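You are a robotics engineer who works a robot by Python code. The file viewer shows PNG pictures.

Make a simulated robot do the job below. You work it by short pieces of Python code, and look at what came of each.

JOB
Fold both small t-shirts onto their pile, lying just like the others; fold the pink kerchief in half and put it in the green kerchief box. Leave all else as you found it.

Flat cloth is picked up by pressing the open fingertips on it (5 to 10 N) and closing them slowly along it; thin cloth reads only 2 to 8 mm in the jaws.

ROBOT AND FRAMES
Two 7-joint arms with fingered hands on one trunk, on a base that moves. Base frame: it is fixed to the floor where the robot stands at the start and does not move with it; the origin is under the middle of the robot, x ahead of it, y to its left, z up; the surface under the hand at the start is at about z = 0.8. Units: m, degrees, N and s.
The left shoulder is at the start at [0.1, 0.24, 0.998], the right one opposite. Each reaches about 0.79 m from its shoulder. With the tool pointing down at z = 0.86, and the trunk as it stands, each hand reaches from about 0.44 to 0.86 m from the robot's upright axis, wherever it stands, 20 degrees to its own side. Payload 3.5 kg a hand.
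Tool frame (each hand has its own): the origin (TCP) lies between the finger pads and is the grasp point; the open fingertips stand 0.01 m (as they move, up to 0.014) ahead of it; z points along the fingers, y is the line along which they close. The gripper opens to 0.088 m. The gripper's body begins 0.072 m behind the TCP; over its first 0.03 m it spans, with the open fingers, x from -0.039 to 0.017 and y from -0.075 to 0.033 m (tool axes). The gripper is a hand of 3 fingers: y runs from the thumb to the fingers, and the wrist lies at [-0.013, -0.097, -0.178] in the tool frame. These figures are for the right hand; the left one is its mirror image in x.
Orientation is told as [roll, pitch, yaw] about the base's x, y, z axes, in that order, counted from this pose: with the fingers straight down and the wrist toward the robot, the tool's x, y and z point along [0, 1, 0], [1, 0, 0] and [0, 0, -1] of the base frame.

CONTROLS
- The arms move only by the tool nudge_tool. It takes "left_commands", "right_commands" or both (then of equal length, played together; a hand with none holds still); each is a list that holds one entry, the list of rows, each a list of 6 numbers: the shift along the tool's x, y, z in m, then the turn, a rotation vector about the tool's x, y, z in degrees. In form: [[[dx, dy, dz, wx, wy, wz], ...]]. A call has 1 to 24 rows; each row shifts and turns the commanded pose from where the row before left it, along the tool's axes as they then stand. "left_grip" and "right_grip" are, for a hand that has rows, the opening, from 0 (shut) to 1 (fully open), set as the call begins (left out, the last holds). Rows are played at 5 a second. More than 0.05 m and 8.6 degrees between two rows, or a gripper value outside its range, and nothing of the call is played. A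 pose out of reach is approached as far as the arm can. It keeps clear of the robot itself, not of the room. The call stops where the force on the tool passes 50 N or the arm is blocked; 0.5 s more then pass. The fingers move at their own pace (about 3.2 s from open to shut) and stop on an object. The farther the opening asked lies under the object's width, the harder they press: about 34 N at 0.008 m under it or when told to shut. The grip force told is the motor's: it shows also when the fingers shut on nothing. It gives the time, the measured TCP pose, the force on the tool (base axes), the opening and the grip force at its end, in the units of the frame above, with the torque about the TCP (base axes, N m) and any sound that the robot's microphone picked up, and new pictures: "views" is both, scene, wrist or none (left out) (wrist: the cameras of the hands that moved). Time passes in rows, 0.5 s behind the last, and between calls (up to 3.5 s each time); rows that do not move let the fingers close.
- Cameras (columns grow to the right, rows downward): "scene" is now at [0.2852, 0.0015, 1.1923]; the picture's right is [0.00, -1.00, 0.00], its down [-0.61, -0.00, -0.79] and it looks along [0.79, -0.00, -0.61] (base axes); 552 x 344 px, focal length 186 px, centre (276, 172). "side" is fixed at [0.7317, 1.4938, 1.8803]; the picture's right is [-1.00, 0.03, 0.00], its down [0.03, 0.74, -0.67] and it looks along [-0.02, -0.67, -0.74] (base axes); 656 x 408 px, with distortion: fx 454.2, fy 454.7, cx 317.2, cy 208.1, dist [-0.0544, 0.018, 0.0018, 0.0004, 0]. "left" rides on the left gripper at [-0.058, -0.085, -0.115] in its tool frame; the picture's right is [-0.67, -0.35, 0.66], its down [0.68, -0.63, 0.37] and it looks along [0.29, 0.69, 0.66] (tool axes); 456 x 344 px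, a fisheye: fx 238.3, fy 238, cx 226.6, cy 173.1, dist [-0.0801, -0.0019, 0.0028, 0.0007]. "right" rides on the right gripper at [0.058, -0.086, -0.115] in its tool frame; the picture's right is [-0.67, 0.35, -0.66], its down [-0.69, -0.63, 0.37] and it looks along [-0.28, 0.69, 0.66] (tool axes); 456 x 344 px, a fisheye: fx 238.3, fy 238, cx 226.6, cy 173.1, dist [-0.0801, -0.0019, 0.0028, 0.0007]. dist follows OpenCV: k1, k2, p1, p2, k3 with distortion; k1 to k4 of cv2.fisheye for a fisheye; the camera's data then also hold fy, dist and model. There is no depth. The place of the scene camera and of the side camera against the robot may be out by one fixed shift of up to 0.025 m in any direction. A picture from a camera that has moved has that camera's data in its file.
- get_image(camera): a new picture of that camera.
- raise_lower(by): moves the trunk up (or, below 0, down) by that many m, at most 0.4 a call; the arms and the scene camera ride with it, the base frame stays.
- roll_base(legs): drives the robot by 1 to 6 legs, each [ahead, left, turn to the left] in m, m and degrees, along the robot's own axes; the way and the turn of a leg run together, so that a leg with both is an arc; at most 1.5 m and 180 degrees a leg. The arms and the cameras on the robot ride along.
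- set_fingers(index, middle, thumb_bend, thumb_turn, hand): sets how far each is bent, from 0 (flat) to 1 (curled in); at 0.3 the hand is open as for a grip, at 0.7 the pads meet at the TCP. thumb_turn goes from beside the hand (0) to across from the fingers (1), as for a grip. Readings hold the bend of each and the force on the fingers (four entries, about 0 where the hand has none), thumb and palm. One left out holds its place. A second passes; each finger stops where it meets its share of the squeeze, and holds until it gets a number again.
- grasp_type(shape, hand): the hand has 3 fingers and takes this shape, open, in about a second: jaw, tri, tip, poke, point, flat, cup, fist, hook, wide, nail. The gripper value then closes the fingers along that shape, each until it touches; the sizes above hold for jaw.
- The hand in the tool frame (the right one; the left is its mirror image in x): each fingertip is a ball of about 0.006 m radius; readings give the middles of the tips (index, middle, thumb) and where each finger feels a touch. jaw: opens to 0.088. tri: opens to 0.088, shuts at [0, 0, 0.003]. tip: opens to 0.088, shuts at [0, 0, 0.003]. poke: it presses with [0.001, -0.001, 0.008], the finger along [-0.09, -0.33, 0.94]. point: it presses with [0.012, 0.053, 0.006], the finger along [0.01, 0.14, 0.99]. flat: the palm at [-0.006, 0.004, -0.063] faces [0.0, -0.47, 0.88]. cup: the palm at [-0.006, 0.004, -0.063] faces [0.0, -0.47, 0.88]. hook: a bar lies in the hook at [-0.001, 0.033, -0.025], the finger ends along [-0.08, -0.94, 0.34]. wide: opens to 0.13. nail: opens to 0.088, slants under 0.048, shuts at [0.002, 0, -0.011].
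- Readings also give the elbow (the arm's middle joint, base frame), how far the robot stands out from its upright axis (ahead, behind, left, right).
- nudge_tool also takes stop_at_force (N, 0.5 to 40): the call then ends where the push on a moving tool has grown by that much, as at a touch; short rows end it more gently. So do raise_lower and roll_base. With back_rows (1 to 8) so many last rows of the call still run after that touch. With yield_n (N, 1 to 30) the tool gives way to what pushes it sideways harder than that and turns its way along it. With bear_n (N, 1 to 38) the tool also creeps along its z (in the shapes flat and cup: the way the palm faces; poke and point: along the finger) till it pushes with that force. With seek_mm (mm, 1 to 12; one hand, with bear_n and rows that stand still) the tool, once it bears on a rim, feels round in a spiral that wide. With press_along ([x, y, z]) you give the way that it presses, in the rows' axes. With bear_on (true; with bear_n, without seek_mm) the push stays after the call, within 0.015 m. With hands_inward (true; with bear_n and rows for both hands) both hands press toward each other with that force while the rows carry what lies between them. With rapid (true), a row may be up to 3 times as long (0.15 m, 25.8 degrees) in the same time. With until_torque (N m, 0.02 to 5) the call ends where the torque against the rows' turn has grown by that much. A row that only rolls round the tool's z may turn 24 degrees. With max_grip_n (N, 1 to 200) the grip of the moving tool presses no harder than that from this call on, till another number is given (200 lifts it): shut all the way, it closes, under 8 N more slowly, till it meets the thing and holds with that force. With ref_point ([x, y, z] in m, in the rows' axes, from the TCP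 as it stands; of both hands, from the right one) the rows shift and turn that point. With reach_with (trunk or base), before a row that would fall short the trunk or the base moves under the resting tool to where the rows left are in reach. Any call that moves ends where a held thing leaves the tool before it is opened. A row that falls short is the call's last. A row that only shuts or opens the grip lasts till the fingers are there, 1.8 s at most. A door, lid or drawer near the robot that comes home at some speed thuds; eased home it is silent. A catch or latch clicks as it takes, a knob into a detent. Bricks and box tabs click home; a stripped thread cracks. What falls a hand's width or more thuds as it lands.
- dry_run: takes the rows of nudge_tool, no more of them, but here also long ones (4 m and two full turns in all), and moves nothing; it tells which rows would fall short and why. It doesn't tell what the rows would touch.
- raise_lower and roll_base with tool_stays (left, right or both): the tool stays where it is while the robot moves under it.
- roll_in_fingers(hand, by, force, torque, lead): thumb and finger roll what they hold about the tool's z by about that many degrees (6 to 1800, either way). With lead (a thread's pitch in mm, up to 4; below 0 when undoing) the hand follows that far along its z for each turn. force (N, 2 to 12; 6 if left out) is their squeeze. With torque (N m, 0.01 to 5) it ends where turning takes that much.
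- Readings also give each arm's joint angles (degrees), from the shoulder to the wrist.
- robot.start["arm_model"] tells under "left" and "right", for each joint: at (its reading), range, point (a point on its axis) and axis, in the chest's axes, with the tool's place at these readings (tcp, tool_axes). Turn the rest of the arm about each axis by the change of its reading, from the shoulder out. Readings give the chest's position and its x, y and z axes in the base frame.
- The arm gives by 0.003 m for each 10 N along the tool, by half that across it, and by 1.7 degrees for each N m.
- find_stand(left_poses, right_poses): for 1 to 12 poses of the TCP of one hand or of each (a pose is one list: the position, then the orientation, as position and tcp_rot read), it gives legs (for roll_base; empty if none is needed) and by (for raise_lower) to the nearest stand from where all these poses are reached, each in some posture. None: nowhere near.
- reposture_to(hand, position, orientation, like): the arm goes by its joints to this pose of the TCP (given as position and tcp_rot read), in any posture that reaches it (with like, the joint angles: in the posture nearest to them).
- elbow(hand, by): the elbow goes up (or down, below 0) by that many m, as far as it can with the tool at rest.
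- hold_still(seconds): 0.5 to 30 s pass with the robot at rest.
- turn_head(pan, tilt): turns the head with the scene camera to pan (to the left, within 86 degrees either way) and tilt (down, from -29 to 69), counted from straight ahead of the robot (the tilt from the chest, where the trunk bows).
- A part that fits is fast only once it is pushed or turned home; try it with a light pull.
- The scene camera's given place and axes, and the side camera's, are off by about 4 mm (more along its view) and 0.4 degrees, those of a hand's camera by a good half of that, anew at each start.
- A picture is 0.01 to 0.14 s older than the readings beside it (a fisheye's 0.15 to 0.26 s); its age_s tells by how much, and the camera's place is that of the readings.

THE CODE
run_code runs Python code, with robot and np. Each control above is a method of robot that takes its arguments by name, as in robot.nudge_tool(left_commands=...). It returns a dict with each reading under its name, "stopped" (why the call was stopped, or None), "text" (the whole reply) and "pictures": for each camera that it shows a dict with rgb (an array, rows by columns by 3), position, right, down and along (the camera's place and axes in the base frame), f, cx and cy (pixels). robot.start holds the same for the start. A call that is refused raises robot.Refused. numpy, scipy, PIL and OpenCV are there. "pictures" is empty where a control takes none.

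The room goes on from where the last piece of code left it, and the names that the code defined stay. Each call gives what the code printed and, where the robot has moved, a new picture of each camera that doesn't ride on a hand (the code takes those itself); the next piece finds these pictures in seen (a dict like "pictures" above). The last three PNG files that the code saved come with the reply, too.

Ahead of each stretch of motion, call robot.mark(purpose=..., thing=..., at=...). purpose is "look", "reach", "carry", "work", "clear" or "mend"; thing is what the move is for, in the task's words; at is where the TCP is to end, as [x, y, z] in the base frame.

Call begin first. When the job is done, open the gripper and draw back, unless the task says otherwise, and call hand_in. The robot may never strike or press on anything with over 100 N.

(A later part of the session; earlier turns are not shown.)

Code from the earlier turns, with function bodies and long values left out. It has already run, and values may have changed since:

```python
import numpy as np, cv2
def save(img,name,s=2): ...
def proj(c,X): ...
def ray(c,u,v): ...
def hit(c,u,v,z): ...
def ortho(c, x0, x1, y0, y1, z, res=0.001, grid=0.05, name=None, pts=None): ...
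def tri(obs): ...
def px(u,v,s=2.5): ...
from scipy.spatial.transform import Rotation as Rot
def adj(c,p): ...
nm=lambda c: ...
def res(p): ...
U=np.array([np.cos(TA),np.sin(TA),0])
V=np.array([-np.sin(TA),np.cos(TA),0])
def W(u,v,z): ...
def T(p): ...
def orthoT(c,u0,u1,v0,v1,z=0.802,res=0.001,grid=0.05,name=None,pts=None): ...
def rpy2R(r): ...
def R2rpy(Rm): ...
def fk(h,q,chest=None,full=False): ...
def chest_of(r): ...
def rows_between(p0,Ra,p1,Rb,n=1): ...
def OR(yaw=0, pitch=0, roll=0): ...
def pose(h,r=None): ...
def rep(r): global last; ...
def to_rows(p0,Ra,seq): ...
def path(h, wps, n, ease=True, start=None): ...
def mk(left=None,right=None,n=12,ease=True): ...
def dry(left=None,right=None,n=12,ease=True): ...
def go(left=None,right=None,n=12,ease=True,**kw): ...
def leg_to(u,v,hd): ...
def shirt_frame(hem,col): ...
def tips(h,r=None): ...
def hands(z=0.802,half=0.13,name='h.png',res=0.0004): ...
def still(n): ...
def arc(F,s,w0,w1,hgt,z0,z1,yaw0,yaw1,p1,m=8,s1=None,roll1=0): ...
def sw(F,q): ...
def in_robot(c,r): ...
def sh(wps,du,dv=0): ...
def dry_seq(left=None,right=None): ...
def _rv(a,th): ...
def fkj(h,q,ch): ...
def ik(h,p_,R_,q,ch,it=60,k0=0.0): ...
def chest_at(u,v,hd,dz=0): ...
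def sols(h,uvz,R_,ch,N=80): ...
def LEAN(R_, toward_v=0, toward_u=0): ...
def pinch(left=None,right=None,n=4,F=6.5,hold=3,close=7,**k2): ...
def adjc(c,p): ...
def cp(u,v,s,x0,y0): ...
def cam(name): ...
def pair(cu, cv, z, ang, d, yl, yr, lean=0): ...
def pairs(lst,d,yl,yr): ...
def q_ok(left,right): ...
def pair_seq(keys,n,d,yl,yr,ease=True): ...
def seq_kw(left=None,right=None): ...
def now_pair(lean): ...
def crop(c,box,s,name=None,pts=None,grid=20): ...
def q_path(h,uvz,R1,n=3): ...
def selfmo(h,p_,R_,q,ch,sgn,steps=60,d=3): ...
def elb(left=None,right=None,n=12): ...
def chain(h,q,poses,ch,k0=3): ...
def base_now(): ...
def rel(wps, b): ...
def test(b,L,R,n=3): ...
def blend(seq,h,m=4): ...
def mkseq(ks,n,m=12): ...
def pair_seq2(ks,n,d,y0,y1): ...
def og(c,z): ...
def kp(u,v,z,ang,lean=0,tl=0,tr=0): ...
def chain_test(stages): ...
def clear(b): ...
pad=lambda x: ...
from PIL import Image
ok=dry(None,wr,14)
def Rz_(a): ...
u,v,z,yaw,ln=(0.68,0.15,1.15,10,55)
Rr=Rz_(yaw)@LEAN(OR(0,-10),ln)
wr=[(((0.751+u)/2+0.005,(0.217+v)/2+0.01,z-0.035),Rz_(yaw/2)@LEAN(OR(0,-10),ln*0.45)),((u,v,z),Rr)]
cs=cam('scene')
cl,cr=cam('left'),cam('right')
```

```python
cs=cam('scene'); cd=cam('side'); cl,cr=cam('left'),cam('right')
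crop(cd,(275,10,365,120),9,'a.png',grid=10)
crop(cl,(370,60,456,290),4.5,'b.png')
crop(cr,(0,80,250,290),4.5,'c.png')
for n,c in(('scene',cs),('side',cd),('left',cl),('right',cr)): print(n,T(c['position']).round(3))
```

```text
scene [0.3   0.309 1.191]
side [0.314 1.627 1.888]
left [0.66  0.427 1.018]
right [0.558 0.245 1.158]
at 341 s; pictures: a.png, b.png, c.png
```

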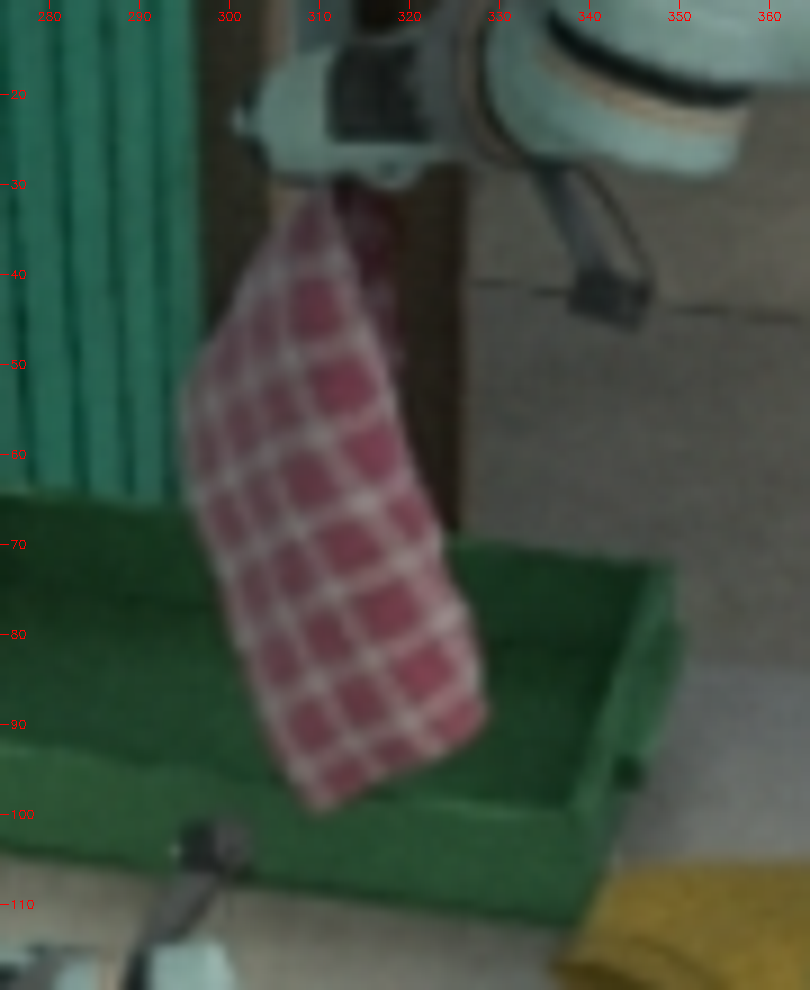

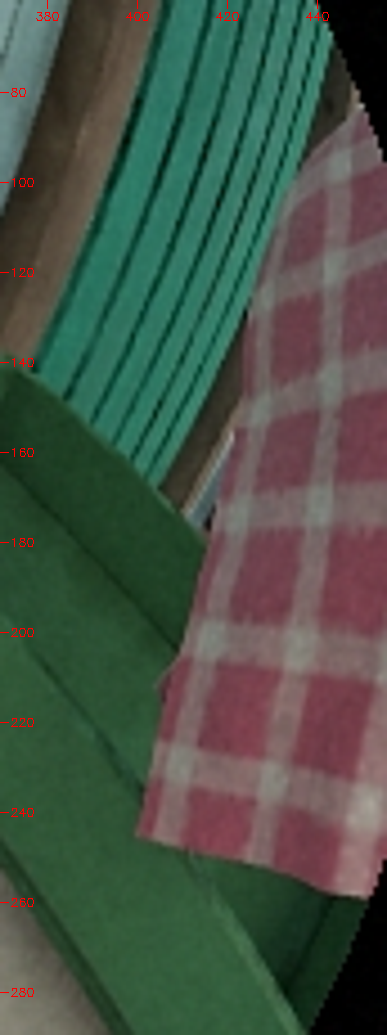

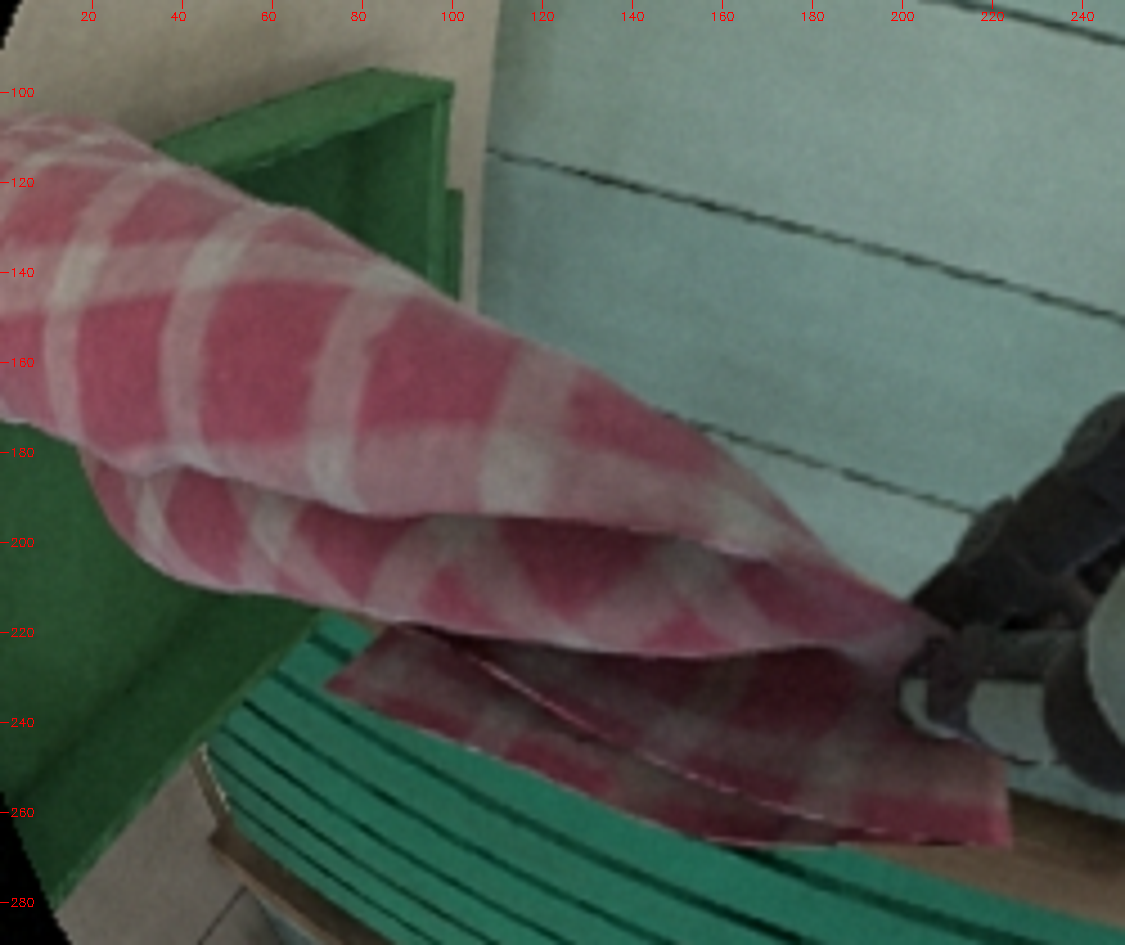

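```python
def tt(n,l):
    X,res=tri(l); print(n,T(X).round(4),np.round(res,4)); return X
tt('corner',[(cl,400,245),(cd,310,99.5)])
tt('2,1',[(cl,430,234),(cd,313.5,92.5)])
tt('3,1',[(cl,450,238),(cd,320,90),(cs,325.5,170.5)])
tt('4,1',[(cd,326.5,86.5),(cs,339,171.5)])
tt('4,2',[(cd,325,78),(cs,338.5,157.5)])
sc={'4,1':(339,171.5),'4,2':(338.5,157.5),'4,3':(338.5,143),'4,4':(338.5,128),'4,5':(341,111),'5,1':(347,171),'5,2':(350,158),'5,3':(353,144),'5,4':(355,129),'5,5':(354.5,112),'5,6':(354.5,95)}
for k,p in sc.items():
    for q in [(15,143),(45,136),(83,141),(14,172),(41,180),(73,186),(113,185),(165,195)]:
        X,res=tri([(cs,*p),(cr,*q)])
        if np.max(res)<0.004: print(k,q,T(X).round(4),np.round(res,4))
crop(cs,(315,60,385,190),9,'a.png',grid=10)
```

```text
corner [0.6754 0.1754 0.8697] [[ 0.4 -0.9]
 [ 0.1  0.3]]
2,1 [0.6549 0.2016 0.9219] [[ 0.1 -0.7]
 [ 0.1  0.1]]
3,1 [0.631  0.2018 0.9365] [[-0.   2. ]
 [-0.2  0.1]
 [ 0.5 -0.7]]
4,1 [0.6109 0.1807 0.9447] [[-0.2 -0.6]
 [-0.5  1. ]]
4,2 [0.6148 0.1869 0.9808] [[ 0.   0.1]
 [ 0.1 -0.2]]
4,1 (113, 185) [0.5049 0.2475 1.1146] [[-5.4000e+00 -5.9700e+01]
 [-1.0113e+04 -1.0185e+04]]
4,1 (165, 195) [0.3731 0.3251 1.1873] [[  -111.4   -133.6]
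 [-10165.  -10195. ]]
4,2 (165, 195) [0.4147 0.3025 1.1674] [[   -48.6    -79.9]
 [-10165.  -10195. ]]
4,3 (165, 195) [0.4703 0.2734 1.1452] [[   -19.1    -51.5]
 [-10165.  -10195. ]]
4,4 (165, 195) [0.5313 0.243  1.1263] [[-4.4000e+00 -3.4100e+01]
 [-1.0165e+04 -1.0195e+04]]
5,1 (113, 185) [0.5277 0.2285 1.0978] [[-5.0000e+00 -5.2600e+01]
 [-1.0113e+04 -1.0185e+04]]
5,1 (165, 195) [0.363  0.3301 1.1933] [[  -151.2   -159.8]
 [-10165.  -10195. ]]
5,2 (165, 195) [0.4006 0.3077 1.1749] [[   -69.1    -91.2]
 [-10165.  -10195. ]]
5,3 (165, 195) [0.4666 0.2687 1.1468] [[   -27.     -53.2]
 [-10165.  -10195. ]]
at 341 s; pictures: a.png
```

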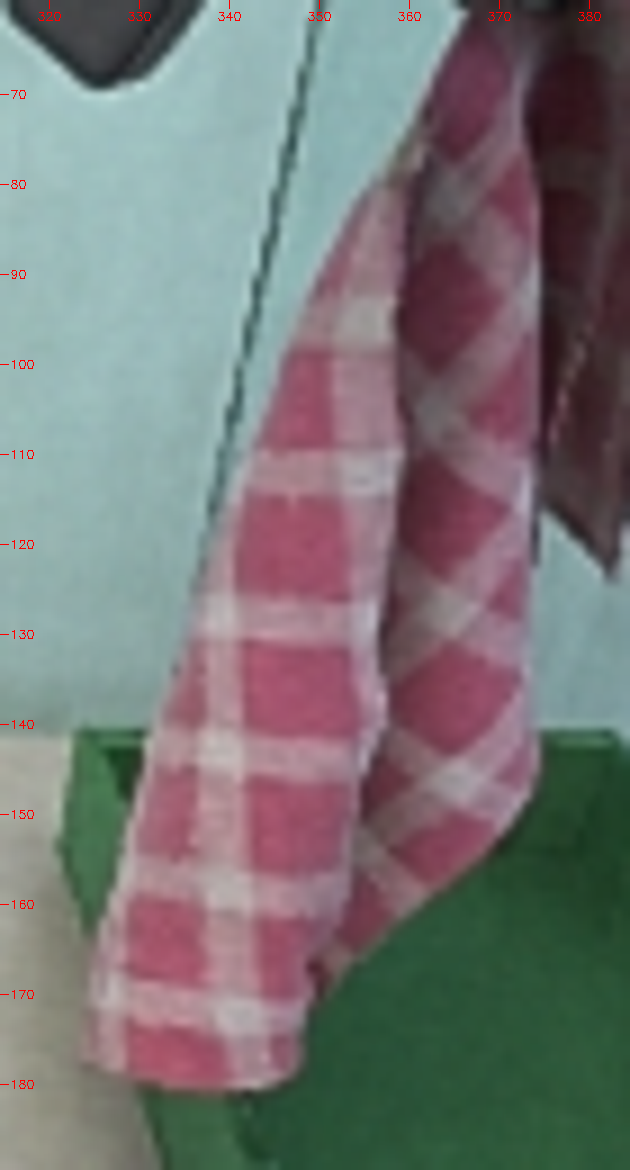

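```python
def Lor(phi,d,tilt=0):
    # table-frame: hand comes from azimuth phi, x along d (down the fold); tilt>0: from above
    d=np.array(d,float); d/=np.linalg.norm(d); n=np.array([np.cos(np.radians(phi)),np.sin(np.radians(phi)),0]); n-=d*(n@d); n/=np.linalg.norm(n)
    z=-n; y=np.cross(z,d); M=np.column_stack([d,y,z])@Rot.from_euler('y',tilt,degrees=True).as_matrix()
    B=np.column_stack([U,V,[0,0,1.]]); return B@M
d=np.array([0.615,0.17,0.94])-np.array([0.68,0.15,1.145])
print(np.round(T(Lor(90,[0,0.574,-0.819]).T),2),np.round(T(pose('left')[1].T),2))
for dv,dz in((0,0),(0.07,0),(0.07,0.05)):
  for tilt in(-15,0,25):
    s=''
    for phi in(150,165,180,195,210,225):
        R_=Lor(phi,d,tilt); p=np.array([0.63,0.17+dv,0.955+dz]); pre=p-0.07*T(R_[:,2])
        ok,t=q_ok([((0.62,0.36,0.98),Lor((phi+90)/2,d,tilt)),(pre,R_),(p,R_)],None)
        s+=' %d:%s'%(phi,'ok' if ok else t[28:95])
    print(dv,dz,tilt,s)
print(robot.start['arm_model']['left'].keys() if isinstance(robot.start['arm_model']['left'],dict) else '')
print([j['range'] for j in robot.start['arm_model']['left']['joints']] if 'joints' in robot.start['arm_model']['left'] else robot.start['arm_model']['left'])
```

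```text
[[-0.    0.57 -0.82]
 [ 1.   -0.   -0.  ]
 [-0.   -0.82 -0.57]] [[-0.    0.57 -0.82]
 [ 1.    0.    0.  ]
 [ 0.   -0.82 -0.57]]
0 0 -15  150:row 3 (row 3: the arm would meet the robot's body; short by 0.067 m 165:row 2, 3 (row 2: the arm would meet the robot's body; short by 0.04 180:row 2, 3 (row 2: the arm would meet the robot's body; short by 0.08 195:row 2, 3 (row 2: the arm would meet the robot's body; short by 0.11 210:row 2, 3 (row 2: the arm would meet the robot's body; short by 0.15 225:row 2, 3 (row 2: the arm would meet the robot's body; short by 0.18
0 0 0  150:row 3 (row 3: the arm would meet the robot's body; short by 0.018 m 165:row 2, 3 (row 2: the arm would meet the robot's body; short by 0.04 180:row 2, 3 (row 2: the arm would meet the robot's body; short by 0.08 195:row 2, 3 (row 2: the arm would meet the robot's body; short by 0.12 210:row 2, 3 (row 2: the arm would meet the robot's body; short by 0.15 225:row 2, 3 (row 2: the arm would meet the robot's body; short by 0.18
0 0 25  150:row 2, 3 (row 2: the arm would meet the robot's body; short by 0.04 165:row 2, 3 (row 2: the arm would meet the robot's body; short by 0.09 180:row 2, 3 (row 2: the arm would meet the robot's body; short by 0.13 195:row 2, 3 (row 2: the arm would meet the robot's body; short by 0.16 210:row 2, 3 (row 2: the arm would meet the robot's body; short by 0.19 225:row 2, 3 (row 2: the arm would meet the robot's body; short by 0.21
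0.07 0 -15  150:ok 165:row 2, 3 (row 2: the arm would meet the robot's body; short by 0.00 180:row 2, 3 (row 2: the arm would meet the robot's body; short by 0.04 195:row 2, 3 (row 2: the arm would meet the robot's body; short by 0.07 210:row 2, 3 (row 2: the arm would meet the robot's body; short by 0.09 225:row 2, 3 (row 2: the arm would meet the robot's body; short by 0.12
0.07 0 0  150:ok 165:row 2, 3 (row 2: the arm would meet the robot's body; short by 0.00 180:row 2, 3 (row 2: the arm would meet the robot's body; short by 0.04 195:row 2, 3 (row 2: the arm would meet the robot's body; short by 0.07 210:row 2, 3 (row 2: the arm would meet the robot's body; short by 0.09 225:row 2, 3 (row 2: the arm would meet the robot's body; short by 0.12
0.07 0 25  150:row 2 (row 2: the arm would meet the robot's body; short by 0.025 m 165:row 2, 3 (row 2: the arm would meet the robot's body; short by 0.05 180:row 2, 3 (row 2: the arm would meet the robot's body; short by 0.08 195:row 2, 3 (row 2: the arm would meet the robot's body; short by 0.10 210:row 2, 3 (row 2: the arm would meet the robot's body; short by 0.13 225:row 2, 3 (row 2: the arm would meet the robot's body; short by 0.15
0.07 0.05 -15  150:ok 165:row 2, 3 (row 2: the arm would meet the robot's body; short by 0.00 180:row 2, 3 (row 2: the arm would meet the robot's body; short by 0.03 195:row 2, 3 (row 2: the arm would meet the robot's body; short by 0.06 210:row 2, 3 (row 2: the arm would meet the robot's body; short by 0.09 225:row 2, 3 (row 2: the arm would meet the robot's body; short by 0.11
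0.07 0.05 0  150:ok 165:row 2, 3 (row 2: the arm would meet the robot's body; short by 0.01 180:row 2, 3 (row 2: the arm would meet the robot's body; short by 0.04 195:row 2, 3 (row 2: the arm would meet the robot's body; short by 0.07 210:row 2, 3 (row 2: the arm would meet the robot's body; short by 0.10 225:row 2, 3 (row 2: the arm would meet the robot's body; short by 0.12
0.07 0.05 25  150:row 2, 3 (row 2: the arm would meet the robot's body; short by 0.05 165:row 2, 3 (row 2: the arm would meet the robot's body; short by 0.07 180:row 2, 3 (row 2: the arm would meet the robot's body; short by 0.10 195:row 2, 3 (row 2: the arm would meet the robot's body; short by 0.12 210:row 2, 3 (row 2: the arm would meet the robot's body; short by 0.14 225:row 2, 3 (row 2: the arm would meet the robot's body; short by 0.16
dict_keys(['at', 'range', 'point', 'axis', 'slides', 'tcp', 'tool_axes'])
{'at': [-26.1, 80.45, 71.8, 134.07, 117.73, -96.36, 60.99], 'range': [[-66.0, 170.0], [-23.0, 147.0], [-147.0, 147.0], [2.0, 144.0], [-164.0, 164.0], [-164.0, 164.0], [-172.0, 172.0]], 'point': [[0.0363, 0.1718, 0.0006], [0.0275, 0.2385, 0.0026], [0.0096, 0.3264, -0.0084], [-0.0133, 0.5379, -0.0131], [0.0511, 0.5153, 0.0543], [0.1688, 0.415, 0.1721], [0.2145, 0.415, 0.1415]], 'axis': [[0.0014, -0.955, -0.2966], [0.8993, 0.1309, -0.4172], [0.198, -0.9726, 0.1216], [0.7325, 0.0644, -0.6777], [-0.6057, 0.516, -0.6057], [-0.8363, -0.4225, -0.3495], [-0.8311, 0.0011, 0.5562]], 'slides': [False, False, False, False, False, False, False], 'tcp': [0.3188, 0.402, 0.0361], 'tool_axes': [[-0.0013, 1.0, -0.0039], [0.9443, 0.0026, 0.329], [0.329, -0.0033, -0.9443]]}
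at 341 s; pictures: scene, side
```

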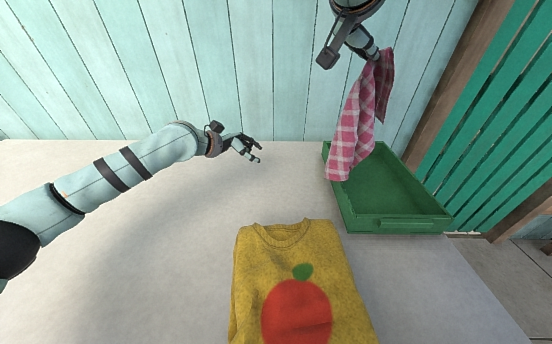

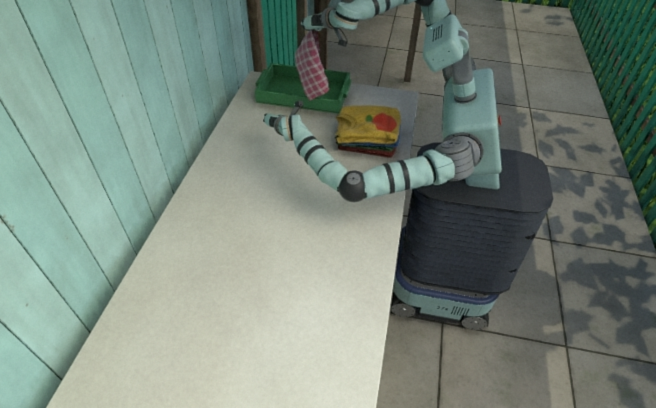

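```python
import time; t0=time.time()
def short(t):
    import re
    m=re.search(r'short by ([\d.]+) m and ([\d.]+)',t); return ('%s/%s'%m.groups() if m else t[:30])+('*' if 'another posture' in t else '')
def chk(left,right):
    kw={}
    for h,w in(('left',left),('right',right)):
        if w is not None: kw[h+'_commands']=[to_rows(*pose(h),[(W(*a[0]),a[1]) for a in w])]
    t=robot.dry_run(**kw)['text']; return 'ok' if t.startswith('every row') else short(t)
for pos in[(0.60,0.15,1.15),(0.68,0.2,1.12),(0.6,0.0,1.15),(0.6,0.3,1.15)]:
  for ln in(0,20,40):
    s=''
    for yaw in(-20,-40,-60,-80,-100):
        R_=Rz_(yaw)@LEAN(OR(0,-10),ln)
        s+=' %d:%s'%(yaw,chk(None,[((0.68,0.15,1.15),LEAN(OR(0,-10),ln*0.6)),(pos,R_)]))
    print(pos,ln,s)
print(time.time()-t0)
print(robot.start['arm_model']['right']['range'])
```

```text
(0.6, 0.15, 1.15) 0  -20:ok -40:ok -60:ok -80:ok -100:0.003/4.0
(0.6, 0.15, 1.15) 20  -20:ok -40:ok -60:ok -80:0.006/7.0 -100:0.021/28.0
(0.6, 0.15, 1.15) 40  -20:ok -40:ok -60:0.024/19.0* -80:0.039/41.0 -100:0.046/59.0
(0.68, 0.2, 1.12) 0  -20:ok -40:ok -60:ok -80:0.004/7.0 -100:0.014/26.0
(0.68, 0.2, 1.12) 20  -20:ok -40:ok -60:0.008/8.0 -80:0.02/27.0 -100:0.027/47.0
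(0.68, 0.2, 1.12) 40  -20:ok -40:0.018/14.0 -60:0.029/31.0 -80:0.035/50.0 -100:0.039/68.0
(0.6, 0.0, 1.15) 0  -20:ok -40:ok -60:ok -80:ok -100:ok
(0.6, 0.0, 1.15) 20  -20:ok -40:ok -60:ok -80:ok -100:0.025/15.0*
(0.6, 0.0, 1.15) 40  -20:0.017/2.0* -40:ok -60:0.026/10.0* -80:0.066/32.0* -100:0.089/53.0
(0.6, 0.3, 1.15) 0  -20:ok -40:ok -60:ok -80:0.02/10.0 -100:0.045/27.0
(0.6, 0.3, 1.15) 20  -20:ok -40:ok -60:0.03/11.0 -80:0.057/27.0 -100:0.076/45.0
(0.6, 0.3, 1.15) 40  -20:0.024/4.0* -40:0.062/16.0 -60:0.085/31.0 -80:0.102/49.0 -100:0.113/68.0
6.675862789154053
[[-66.0, 170.0], [-23.0, 147.0], [-147.0, 147.0], [2.0, 144.0], [-164.0, 164.0], [-164.0, 164.0], [-172.0, 172.0]]
at 341 s; pictures: scene, side
```

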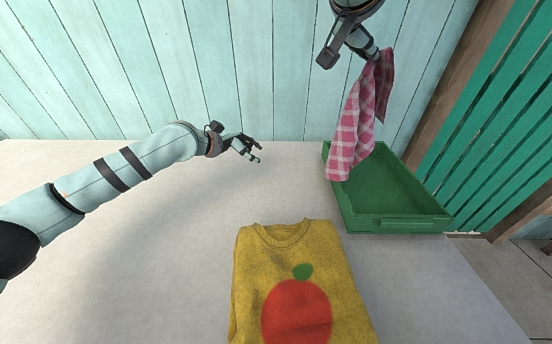

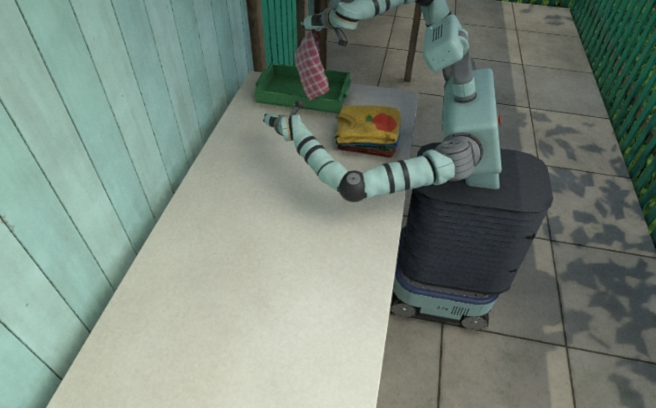

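```python
t0=time.time()
def rot2(vv,a): return Rz_(a)@np.array(vv)
res_=[]
for dz in(0,-0.15):
  for (u,v) in[(0.62,0.15),(0.62,0.25),(0.70,0.15),(0.70,0.22),(0.62,0.33)]:
    for ln,pt in((45,-10),(45,10),(45,25),(30,10)):
        best=None
        for yaw in(-70,-60,-50,-40,-30,-20,-10):
            R_=Rz_(yaw)@LEAN(OR(0,pt),ln)
            if chk(None,[((0.68,0.15,1.15+dz/2),LEAN(OR(0,-10),ln*0.6)),((u,v,1.15+dz),R_)])=='ok': best=yaw;break
        if best is None: print(dz,u,v,ln,pt,'none'); continue
        dd=rot2(d,best-10); p=np.array([u,v,1.15+dz])+rot2([-0.05,0.02,-0.195],best-10); bp=None
        for phi in(190,180,170,160,150,140,130):
            R_=Lor(phi,dd,-10); pre=p-0.04*T(R_[:,2])
            if chk([((0.66,0.40,0.98+dz/2),Lor((phi+90)/2,dd,-10)),(pre,R_),(p,R_)],None)=='ok': bp=phi;break
        print(dz,u,v,ln,pt,'yaw',best,'phi',bp,'rel',None if bp is None else bp+10-best)
print(time.time()-t0)
```

```text
0 0.62 0.15 45 -10 yaw -30 phi 160 rel 200
0 0.62 0.15 45 10 none
0 0.62 0.15 45 25 none
0 0.62 0.15 30 10 none
0 0.62 0.25 45 -10 yaw -10 phi 170 rel 190
0 0.62 0.25 45 10 none
0 0.62 0.25 45 25 none
0 0.62 0.25 30 10 none
0 0.7 0.15 45 -10 none
0 0.7 0.15 45 10 none
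0 0.7 0.15 45 25 none
0 0.7 0.15 30 10 none
0 0.7 0.22 45 -10 none
0 0.7 0.22 45 10 none
0 0.7 0.22 45 25 none
0 0.7 0.22 30 10 none
0 0.62 0.33 45 -10 none
0 0.62 0.33 45 10 none
0 0.62 0.33 45 25 none
0 0.62 0.33 30 10 none
-0.15 0.62 0.15 45 -10 yaw -60 phi 150 rel 220
-0.15 0.62 0.15 45 10 yaw -40 phi 150 rel 200
-0.15 0.62 0.15 45 25 none
-0.15 0.62 0.15 30 10 yaw -70 phi 160 rel 240
-0.15 0.62 0.25 45 -10 yaw -40 phi 160 rel 210
-0.15 0.62 0.25 45 10 yaw -20 phi 160 rel 190
-0.15 0.62 0.25 45 25 none
-0.15 0.62 0.25 30 10 yaw -50 phi 150 rel 210
-0.15 0.7 0.15 45 -10 yaw -40 phi 160 rel 210
-0.15 0.7 0.15 45 10 none
-0.15 0.7 0.15 45 25 none
-0.15 0.7 0.15 30 10 yaw -30 phi 140 rel 180
-0.15 0.7 0.22 45 -10 yaw -30 phi 150 rel 190
-0.15 0.7 0.22 45 10 none
-0.15 0.7 0.22 45 25 none
-0.15 0.7 0.22 30 10 yaw -10 phi 150 rel 170
-0.15 0.62 0.33 45 -10 yaw -10 phi 160 rel 180
-0.15 0.62 0.33 45 10 none
-0.15 0.62 0.33 45 25 none
-0.15 0.62 0.33 30 10 yaw -10 phi 160 rel 180
53.778011083602905
at 341 s; pictures: scene, side
```

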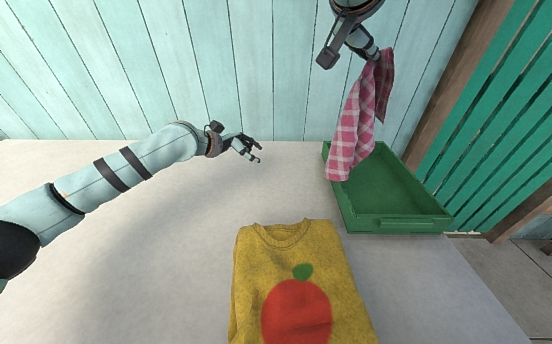

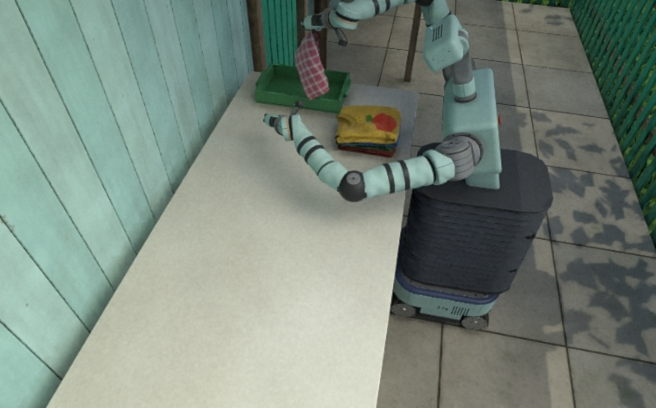

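```python
t0=time.time()
for dz in(-0.15,-0.22):
  for (u,v) in[(0.58,0.15),(0.63,0.10),(0.63,0.17)]:
    for ln,pt in((55,-10),(45,0),(40,10)):
        best=None
        for yaw in(-90,-80,-70,-60,-50,-40,-30):
            R_=Rz_(yaw)@LEAN(OR(0,pt),ln)
            if chk(None,[((0.68,0.15,1.15+dz),Rz_(10)@LEAN(OR(0,-10),55)),((u,v,1.15+dz),R_)])=='ok': best=yaw;break
        if best is None: print(dz,u,v,ln,pt,'none'); continue
        dd=rot2(d,best-10); p=np.array([u,v,1.15+dz])+rot2([-0.05,0.02,-0.195],best-10); bp=None
        for phi in(180,170,160,150,140,130):
            R_=Lor(phi,dd,-10); pre=p-0.04*T(R_[:,2])
            if chk([((0.66,0.40,0.98+dz),Lor((phi+90)/2,dd,-10)),(pre,R_),(p,R_)],None)=='ok': bp=phi;break
        print(dz,u,v,ln,pt,'yaw',best,'phi',bp,'rel',None if bp is None else bp+10-best)
print(time.time()-t0)
print(robot.start['text'][:1500])
```

```text
-0.15 0.58 0.15 55 -10 yaw -60 phi 170 rel 240
-0.15 0.58 0.15 45 0 yaw -70 phi 170 rel 250
-0.15 0.58 0.15 40 10 yaw -70 phi 170 rel 250
-0.15 0.63 0.1 55 -10 yaw -50 phi 150 rel 210
-0.15 0.63 0.1 45 0 yaw -60 phi 150 rel 220
-0.15 0.63 0.1 40 10 yaw -50 phi 150 rel 210
-0.15 0.63 0.17 55 -10 yaw -40 phi 150 rel 200
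-0.15 0.63 0.17 45 0 yaw -50 phi 150 rel 210
-0.15 0.63 0.17 40 10 yaw -40 phi 150 rel 200
-0.22 0.58 0.15 55 -10 yaw -70 phi 160 rel 240
-0.22 0.58 0.15 45 0 yaw -80 phi 160 rel 250
-0.22 0.58 0.15 40 10 yaw -90 phi 160 rel 260
-0.22 0.63 0.1 55 -10 yaw -60 phi 150 rel 220
-0.22 0.63 0.1 45 0 yaw -70 phi 140 rel 220
-0.22 0.63 0.1 40 10 yaw -70 phi 140 rel 220
-0.22 0.63 0.17 55 -10 yaw -50 phi 160 rel 220
-0.22 0.63 0.17 45 0 yaw -60 phi 160 rel 230
-0.22 0.63 0.17 40 10 yaw -60 phi 160 rel 230
22.75980854034424
time_s: 0.0
left_position: [0.3885, 0.4043, 0.9297]
left_tcp_rot: [-0.3, 0.4, 0.1]
left_force: [0.0, 0.0, 0.0]
left_wrist_torque: [0.0, 0.0, 0.0]
left_width: 0.0877
left_gripper_force: 0.0
left_shape: jaw
left_bend: [0.3, 0.3, 0.3, 0.97]
left_finger forces: [0.0, 0.0, 0.0, 0.0, 0.0, 0.0]
left_fingertips: [[-0.005, 0.0494, 0.0018], [0.0089, 0.0503, 0.0031], [0.001, -0.0501, 0.001]]
left_joint angles: [-26.1, 80.4, 71.8, 134.1, 117.7, -96.4, 61.0]
left_elbow: [0.056, 0.539, 0.996]
right_position: [0.4029, -0.0409, 1.0247]
right_tcp_rot: [-0.1, 0.1, 0.0]
right_force: [0.0, 0.0, 0.0]
right_wrist_torque: [0.0, 0.0, 0.0]
right_width: 0.0876
right_gripper_force: 0.0
right_shape: jaw
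right_bend: [0.3, 0.3, 0.3, 0.97]
right_finger forces: [0.0, 0.0, 0.0, 0.0, 0.0, 0.1]
right_fingertips: [[0.0055, 0.0494, 0.0019], [-0.0085, 0.0502, 0.0029], [0.0, -0.0493, 0.0012]]
right_joint angles: [143.0, 58.2, -72.5, 128.7, -121.5, 115.4, -115.9]
right_elbow: [0.343, -0.339, 1.206]
trunk travel left (down, up): [-0.097, 0.358]
robot x, y, heading: [0.0011, 0.0005, 0.1]
stands out: [0.47, 0.24, 0.61, 0.4]
chest position: [0.0728, 0.0013, 1.0051]
chest axes: [[0.9432, -0.0004, -0.3323], [0.0, 1.0, -0.0013], [0.3323, 0.0012, 0.9432]]
head pan, tilt: [0.0, 18.4]
at 341 s; pictures: scene, side
```

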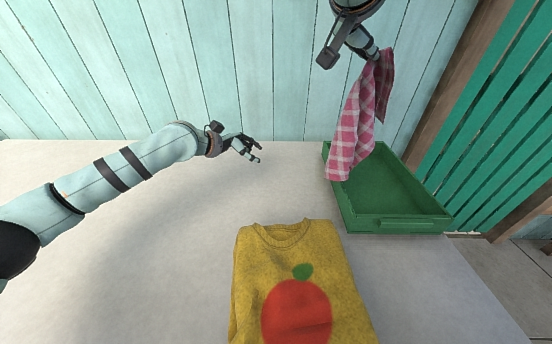

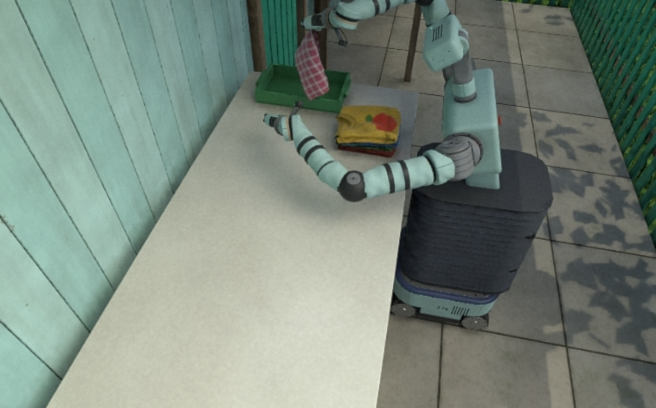

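```python
robot.mark(purpose='mend',thing='pink kerchief',at=[float(x) for x in pose('right')[0]])
r=rep(robot.raise_lower(by=0.2,tool_stays='right'))
print(r['chest axes'] if 'chest axes' in r else [k for k in r])
```

```text
t 344.9 stopped: None
  left uvz [0.7472 0.3652 1.1037] rpy [-55.1  -0.4   0. ] F [0.7, 0.2, 3.8] w 0.052 gf 0.0 ff [0.1, 0.0, 0.0, 0.1, 0.1, 0.0] q [79.6, 17.6, -22.1, 26.7, 96.8, -55.5, 31.9] elb [0.36 0.56 1.18]
  right uvz [0.6799 0.1499 1.1476] rpy [-55.1  -5.9  17.8] F [0.2, 1.8, 2.6] w 0.0 gf 9.1 ff [0.0, 0.1, 0.0, 0.0, 0.1, 0.0] q [128.1, 27.1, -138.2, 78.9, -131.4, 65.7, -140.4] elb [0.33 0.12 1.4 ]
  base uv [0.0154 0.3246] head 0.0 chest [0.01  0.325 1.222] [-0.296, 0.158]
  > stops so far: 2
[[0.9657, -0.2497, -0.071], [0.2503, 0.9682, -0.0002], [0.0688, -0.0176, 0.9975]]
at 345 s; pictures: scene, side
```

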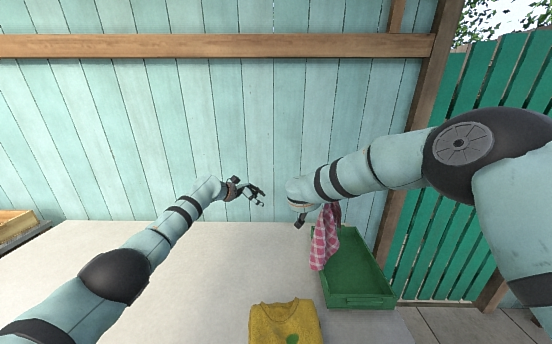

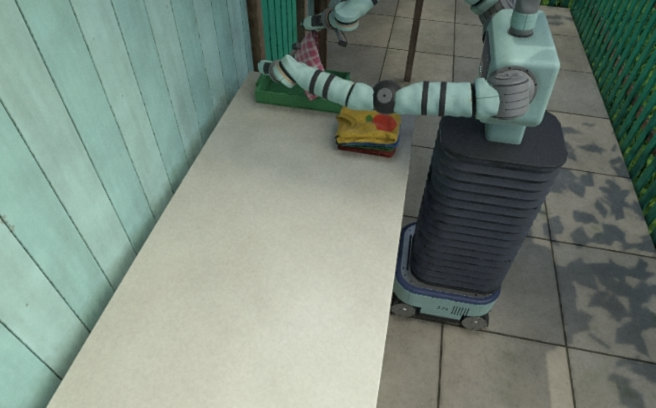

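```python
t0=time.time()
for z in(1.20,):
  for (u,v) in[(0.46,0.15),(0.46,0.25),(0.50,0.10),(0.50,0.2),(0.54,0.15),(0.54,0.22)]:
    for ln,pt in((55,-10),(50,5),(45,15)):
        best=None
        for yaw in(-90,-80,-70,-60,-50,-40,-30):
            R_=Rz_(yaw)@LEAN(OR(0,pt),ln)
            if chk(None,[((u,v,z),R_)])=='ok': best=yaw;break
        if best is None: print(z,u,v,ln,pt,'none'); continue
        dd=rot2(d,best-10); p=np.array([u,v,z])+rot2([-0.05,0.02,-0.195],best-10); bp=None
        for phi in(180,170,160,150,140,130):
            R_=Lor(phi,dd,-10); pre=p-0.04*T(R_[:,2])
            if chk([((0.58,0.40,1.04),Lor((phi+90)/2,dd,-10)),(pre,R_),(p,R_)],None)=='ok': bp=phi;break
        print(z,u,v,ln,pt,'yaw',best,'phi',bp,'rel',None if bp is None else bp+10-best)
print(time.time()-t0)
```

```text
1.2 0.46 0.15 55 -10 yaw -70 phi 160 rel 240
1.2 0.46 0.15 50 5 yaw -70 phi 160 rel 240
1.2 0.46 0.15 45 15 yaw -80 phi 160 rel 250
1.2 0.46 0.25 55 -10 yaw -30 phi 150 rel 190
1.2 0.46 0.25 50 5 yaw -40 phi 160 rel 210
1.2 0.46 0.25 45 15 yaw -50 phi 170 rel 230
1.2 0.5 0.1 55 -10 yaw -70 phi 150 rel 230
1.2 0.5 0.1 50 5 yaw -60 phi 150 rel 220
1.2 0.5 0.1 45 15 yaw -70 phi 150 rel 230
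1.2 0.5 0.2 55 -10 yaw -50 phi 170 rel 230
1.2 0.5 0.2 50 5 yaw -50 phi 170 rel 230
1.2 0.5 0.2 45 15 yaw -50 phi 170 rel 230
1.2 0.54 0.15 55 -10 yaw -50 phi 160 rel 220
1.2 0.54 0.15 50 5 yaw -40 phi 150 rel 200
1.2 0.54 0.15 45 15 yaw -40 phi 150 rel 200
1.2 0.54 0.22 55 -10 yaw -40 phi 160 rel 210
1.2 0.54 0.22 50 5 yaw -30 phi 160 rel 200
1.2 0.54 0.22 45 15 none
23.49749779701233
at 345 s; pictures: scene, side
```

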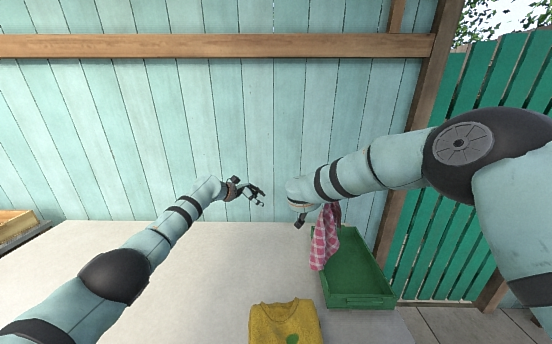

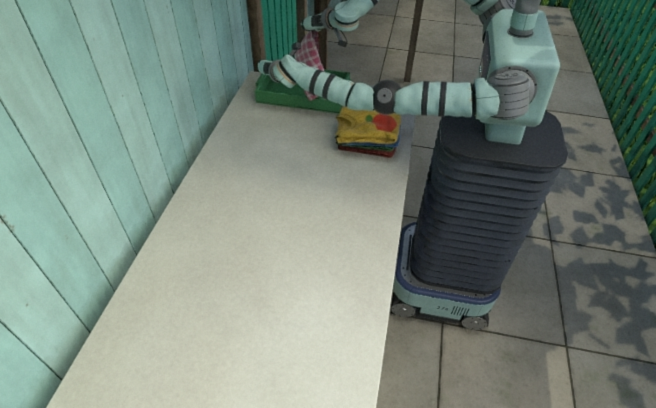

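```python
PR=np.array([0.47,0.15,1.215]); RR=Rz_(-65)@LEAN(OR(0,5),50)
wr=[((0.60,0.14,1.205),Rz_(-20)@LEAN(OR(0,-4),53)),(PR,RR)]
dd=rot2(d,-75); p=PR+rot2([-0.05,0.02,-0.195],-75)
RL=Lor(140,dd,-10); PL=p-0.095*T(RL[:,2]); print(p,PL)
wl=[((0.57,0.39,1.07),Lor(115,dd,-10)),(PL,RL)]
ok=dry(wl,wr,18); elb(wl,wr,18)
if ok:
    robot.mark(purpose='mend',thing='pink kerchief',at=[float(x) for x in W(*PR)])
    go(wl,wr,18)
    cs=cam('scene'); cd=cam('side'); cl,cr=cam('left'),cam('right')
    Image.fromarray(cl['rgb']).resize((1140,860),Image.LANCZOS).save('a.png')
    Image.fromarray(cr['rgb']).resize((1140,860),Image.LANCZOS).save('b.png')
    Image.fromarray(cs['rgb']).resize((1380,860),Image.LANCZOS).save('c.png')
```

```text
[0.47637756 0.20347267 1.02      ] [0.40330721 0.26415472 1.02184724]
every row is in reach
left elbow z min 0.920 end 0.954 err 0.0002 [ -20.  -19.  -44.  110. -104.  -26.  162.]
right elbow z min 1.402 end 1.419 err 0.0002 [ 135.   19. -146.   61. -111.  154. -171.]
t 350.0 stopped: None
  left uvz [0.4008 0.2636 1.0245] rpy [-88.4 -14.4  50.1] F [-0.1, -1.3, 5.5] w 0.052 gf 0.0 ff [0.0, 0.0, 0.0, 0.0, 0.0, 0.0] q [50.6, 15.1, -90.8, 112.6, 76.7, 133.2, -63.6] elb [0.28 0.58 1.02]
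  right uvz [0.469  0.1496 1.2154] rpy [-50.1   3.3 -68.9] F [0.5, -0.7, 2.0] w 0.0 gf 9.4 ff [0.1, 0.0, 0.1, 0.1, 0.0, 0.0] q [136.1, 18.5, -147.5, 62.4, -107.3, 151.7, -168.9] elb [0.3  0.16 1.42]
  base uv [0.0154 0.3246] head 0.0 chest [0.008 0.325 1.221] [-0.296, 0.158]
  > left joints allow a turn about the tool's z of: [220.0, -120.0]
  > right joints allow a turn about the tool's z of: [0.0, -40.0]
  > stops so far: 2
at 352 s; pictures: scene, side, a.png, b.png, c.png
```

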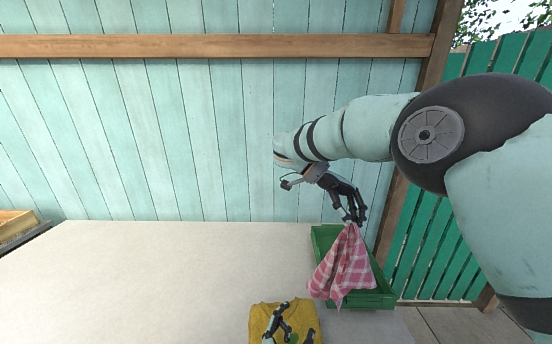

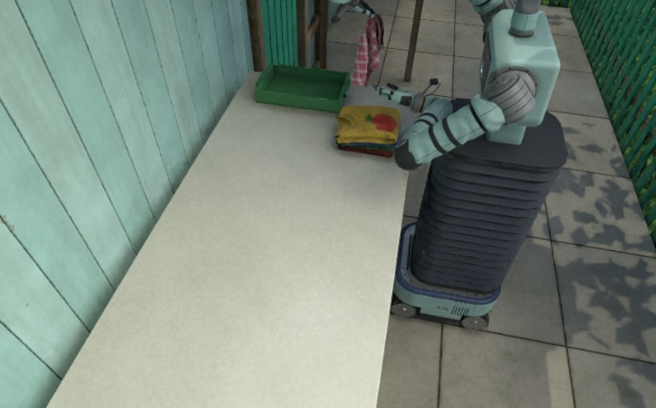

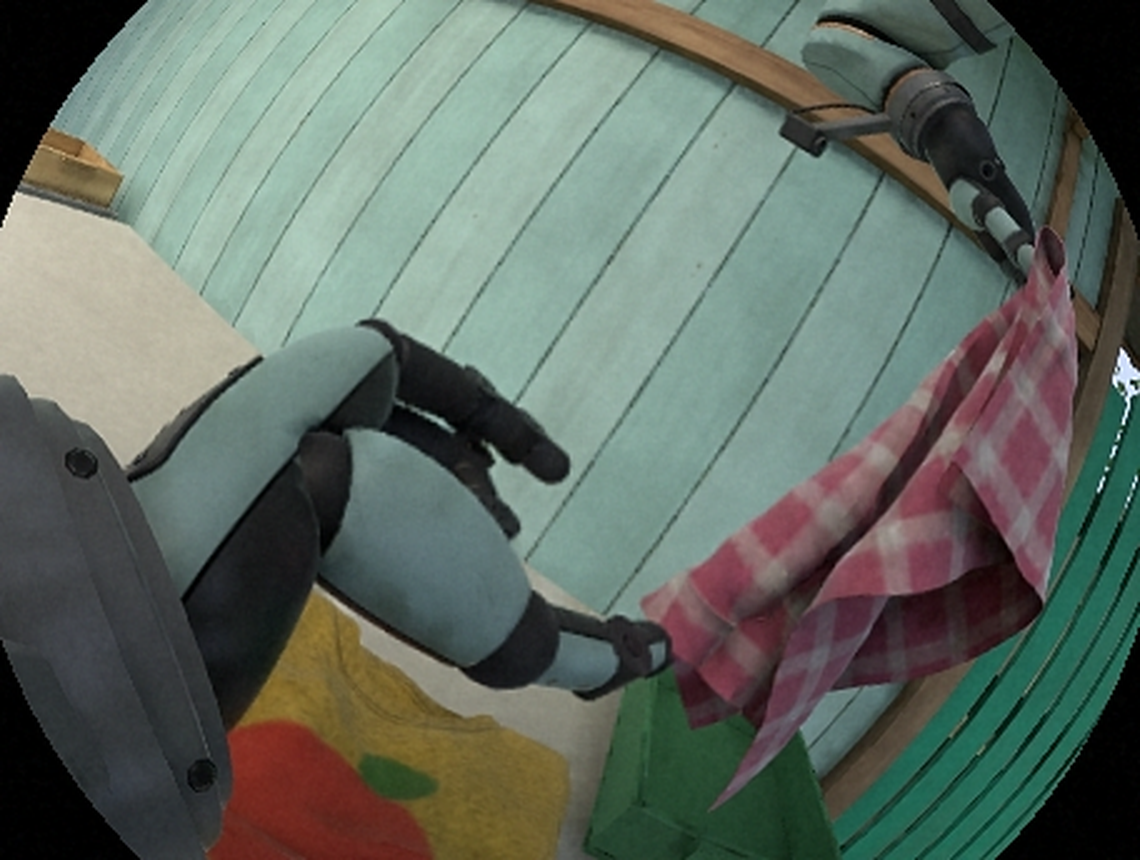

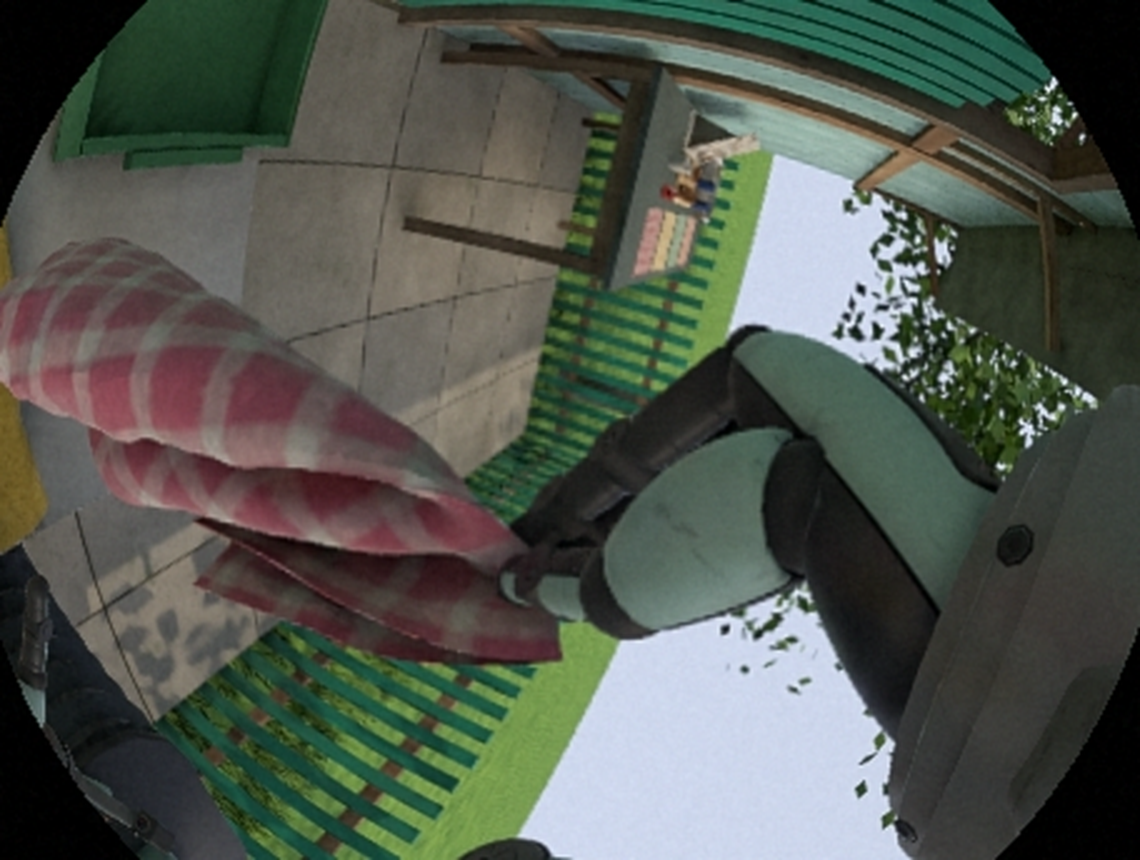

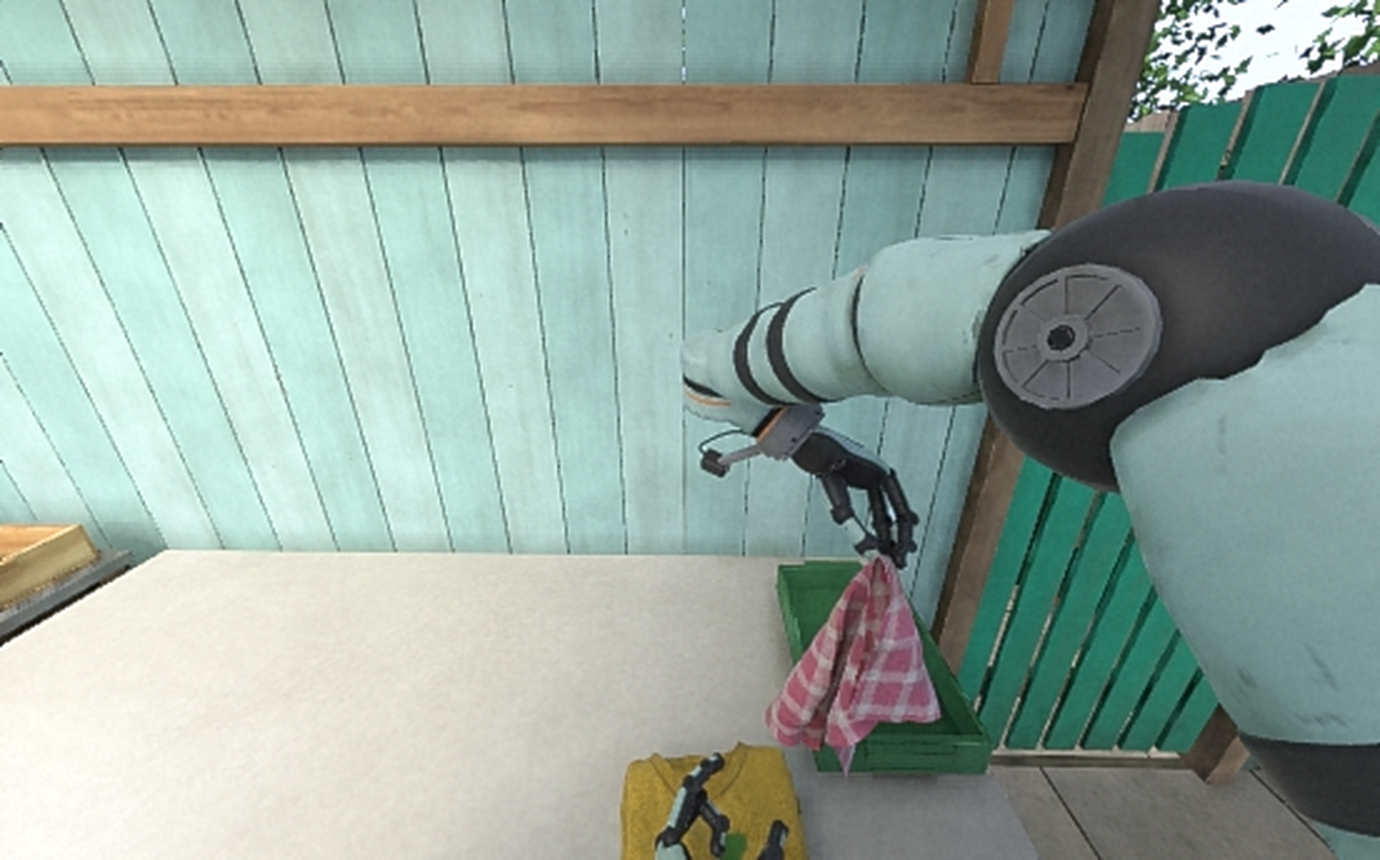

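```python
cs=cam('scene'); cd=cam('side'); cl,cr=cam('left'),cam('right')
crop(cl,(240,150,420,335),6,'a.png',grid=10)
crop(cs,(295,215,385,320),10,'b.png',grid=10)
crop(cr,(0,80,150,250),6,'c.png',grid=10)
for n,c in(('scene',cs),('side',cd),('left',cl),('right',cr)): print(n,T(c['position']).round(3))
```

```text
scene [0.161 0.307 1.456]
side [0.314 1.627 1.888]
left [0.252 0.263 1.063]
right [0.556 0.273 1.249]
at 352 s; pictures: a.png, b.png, c.png
```

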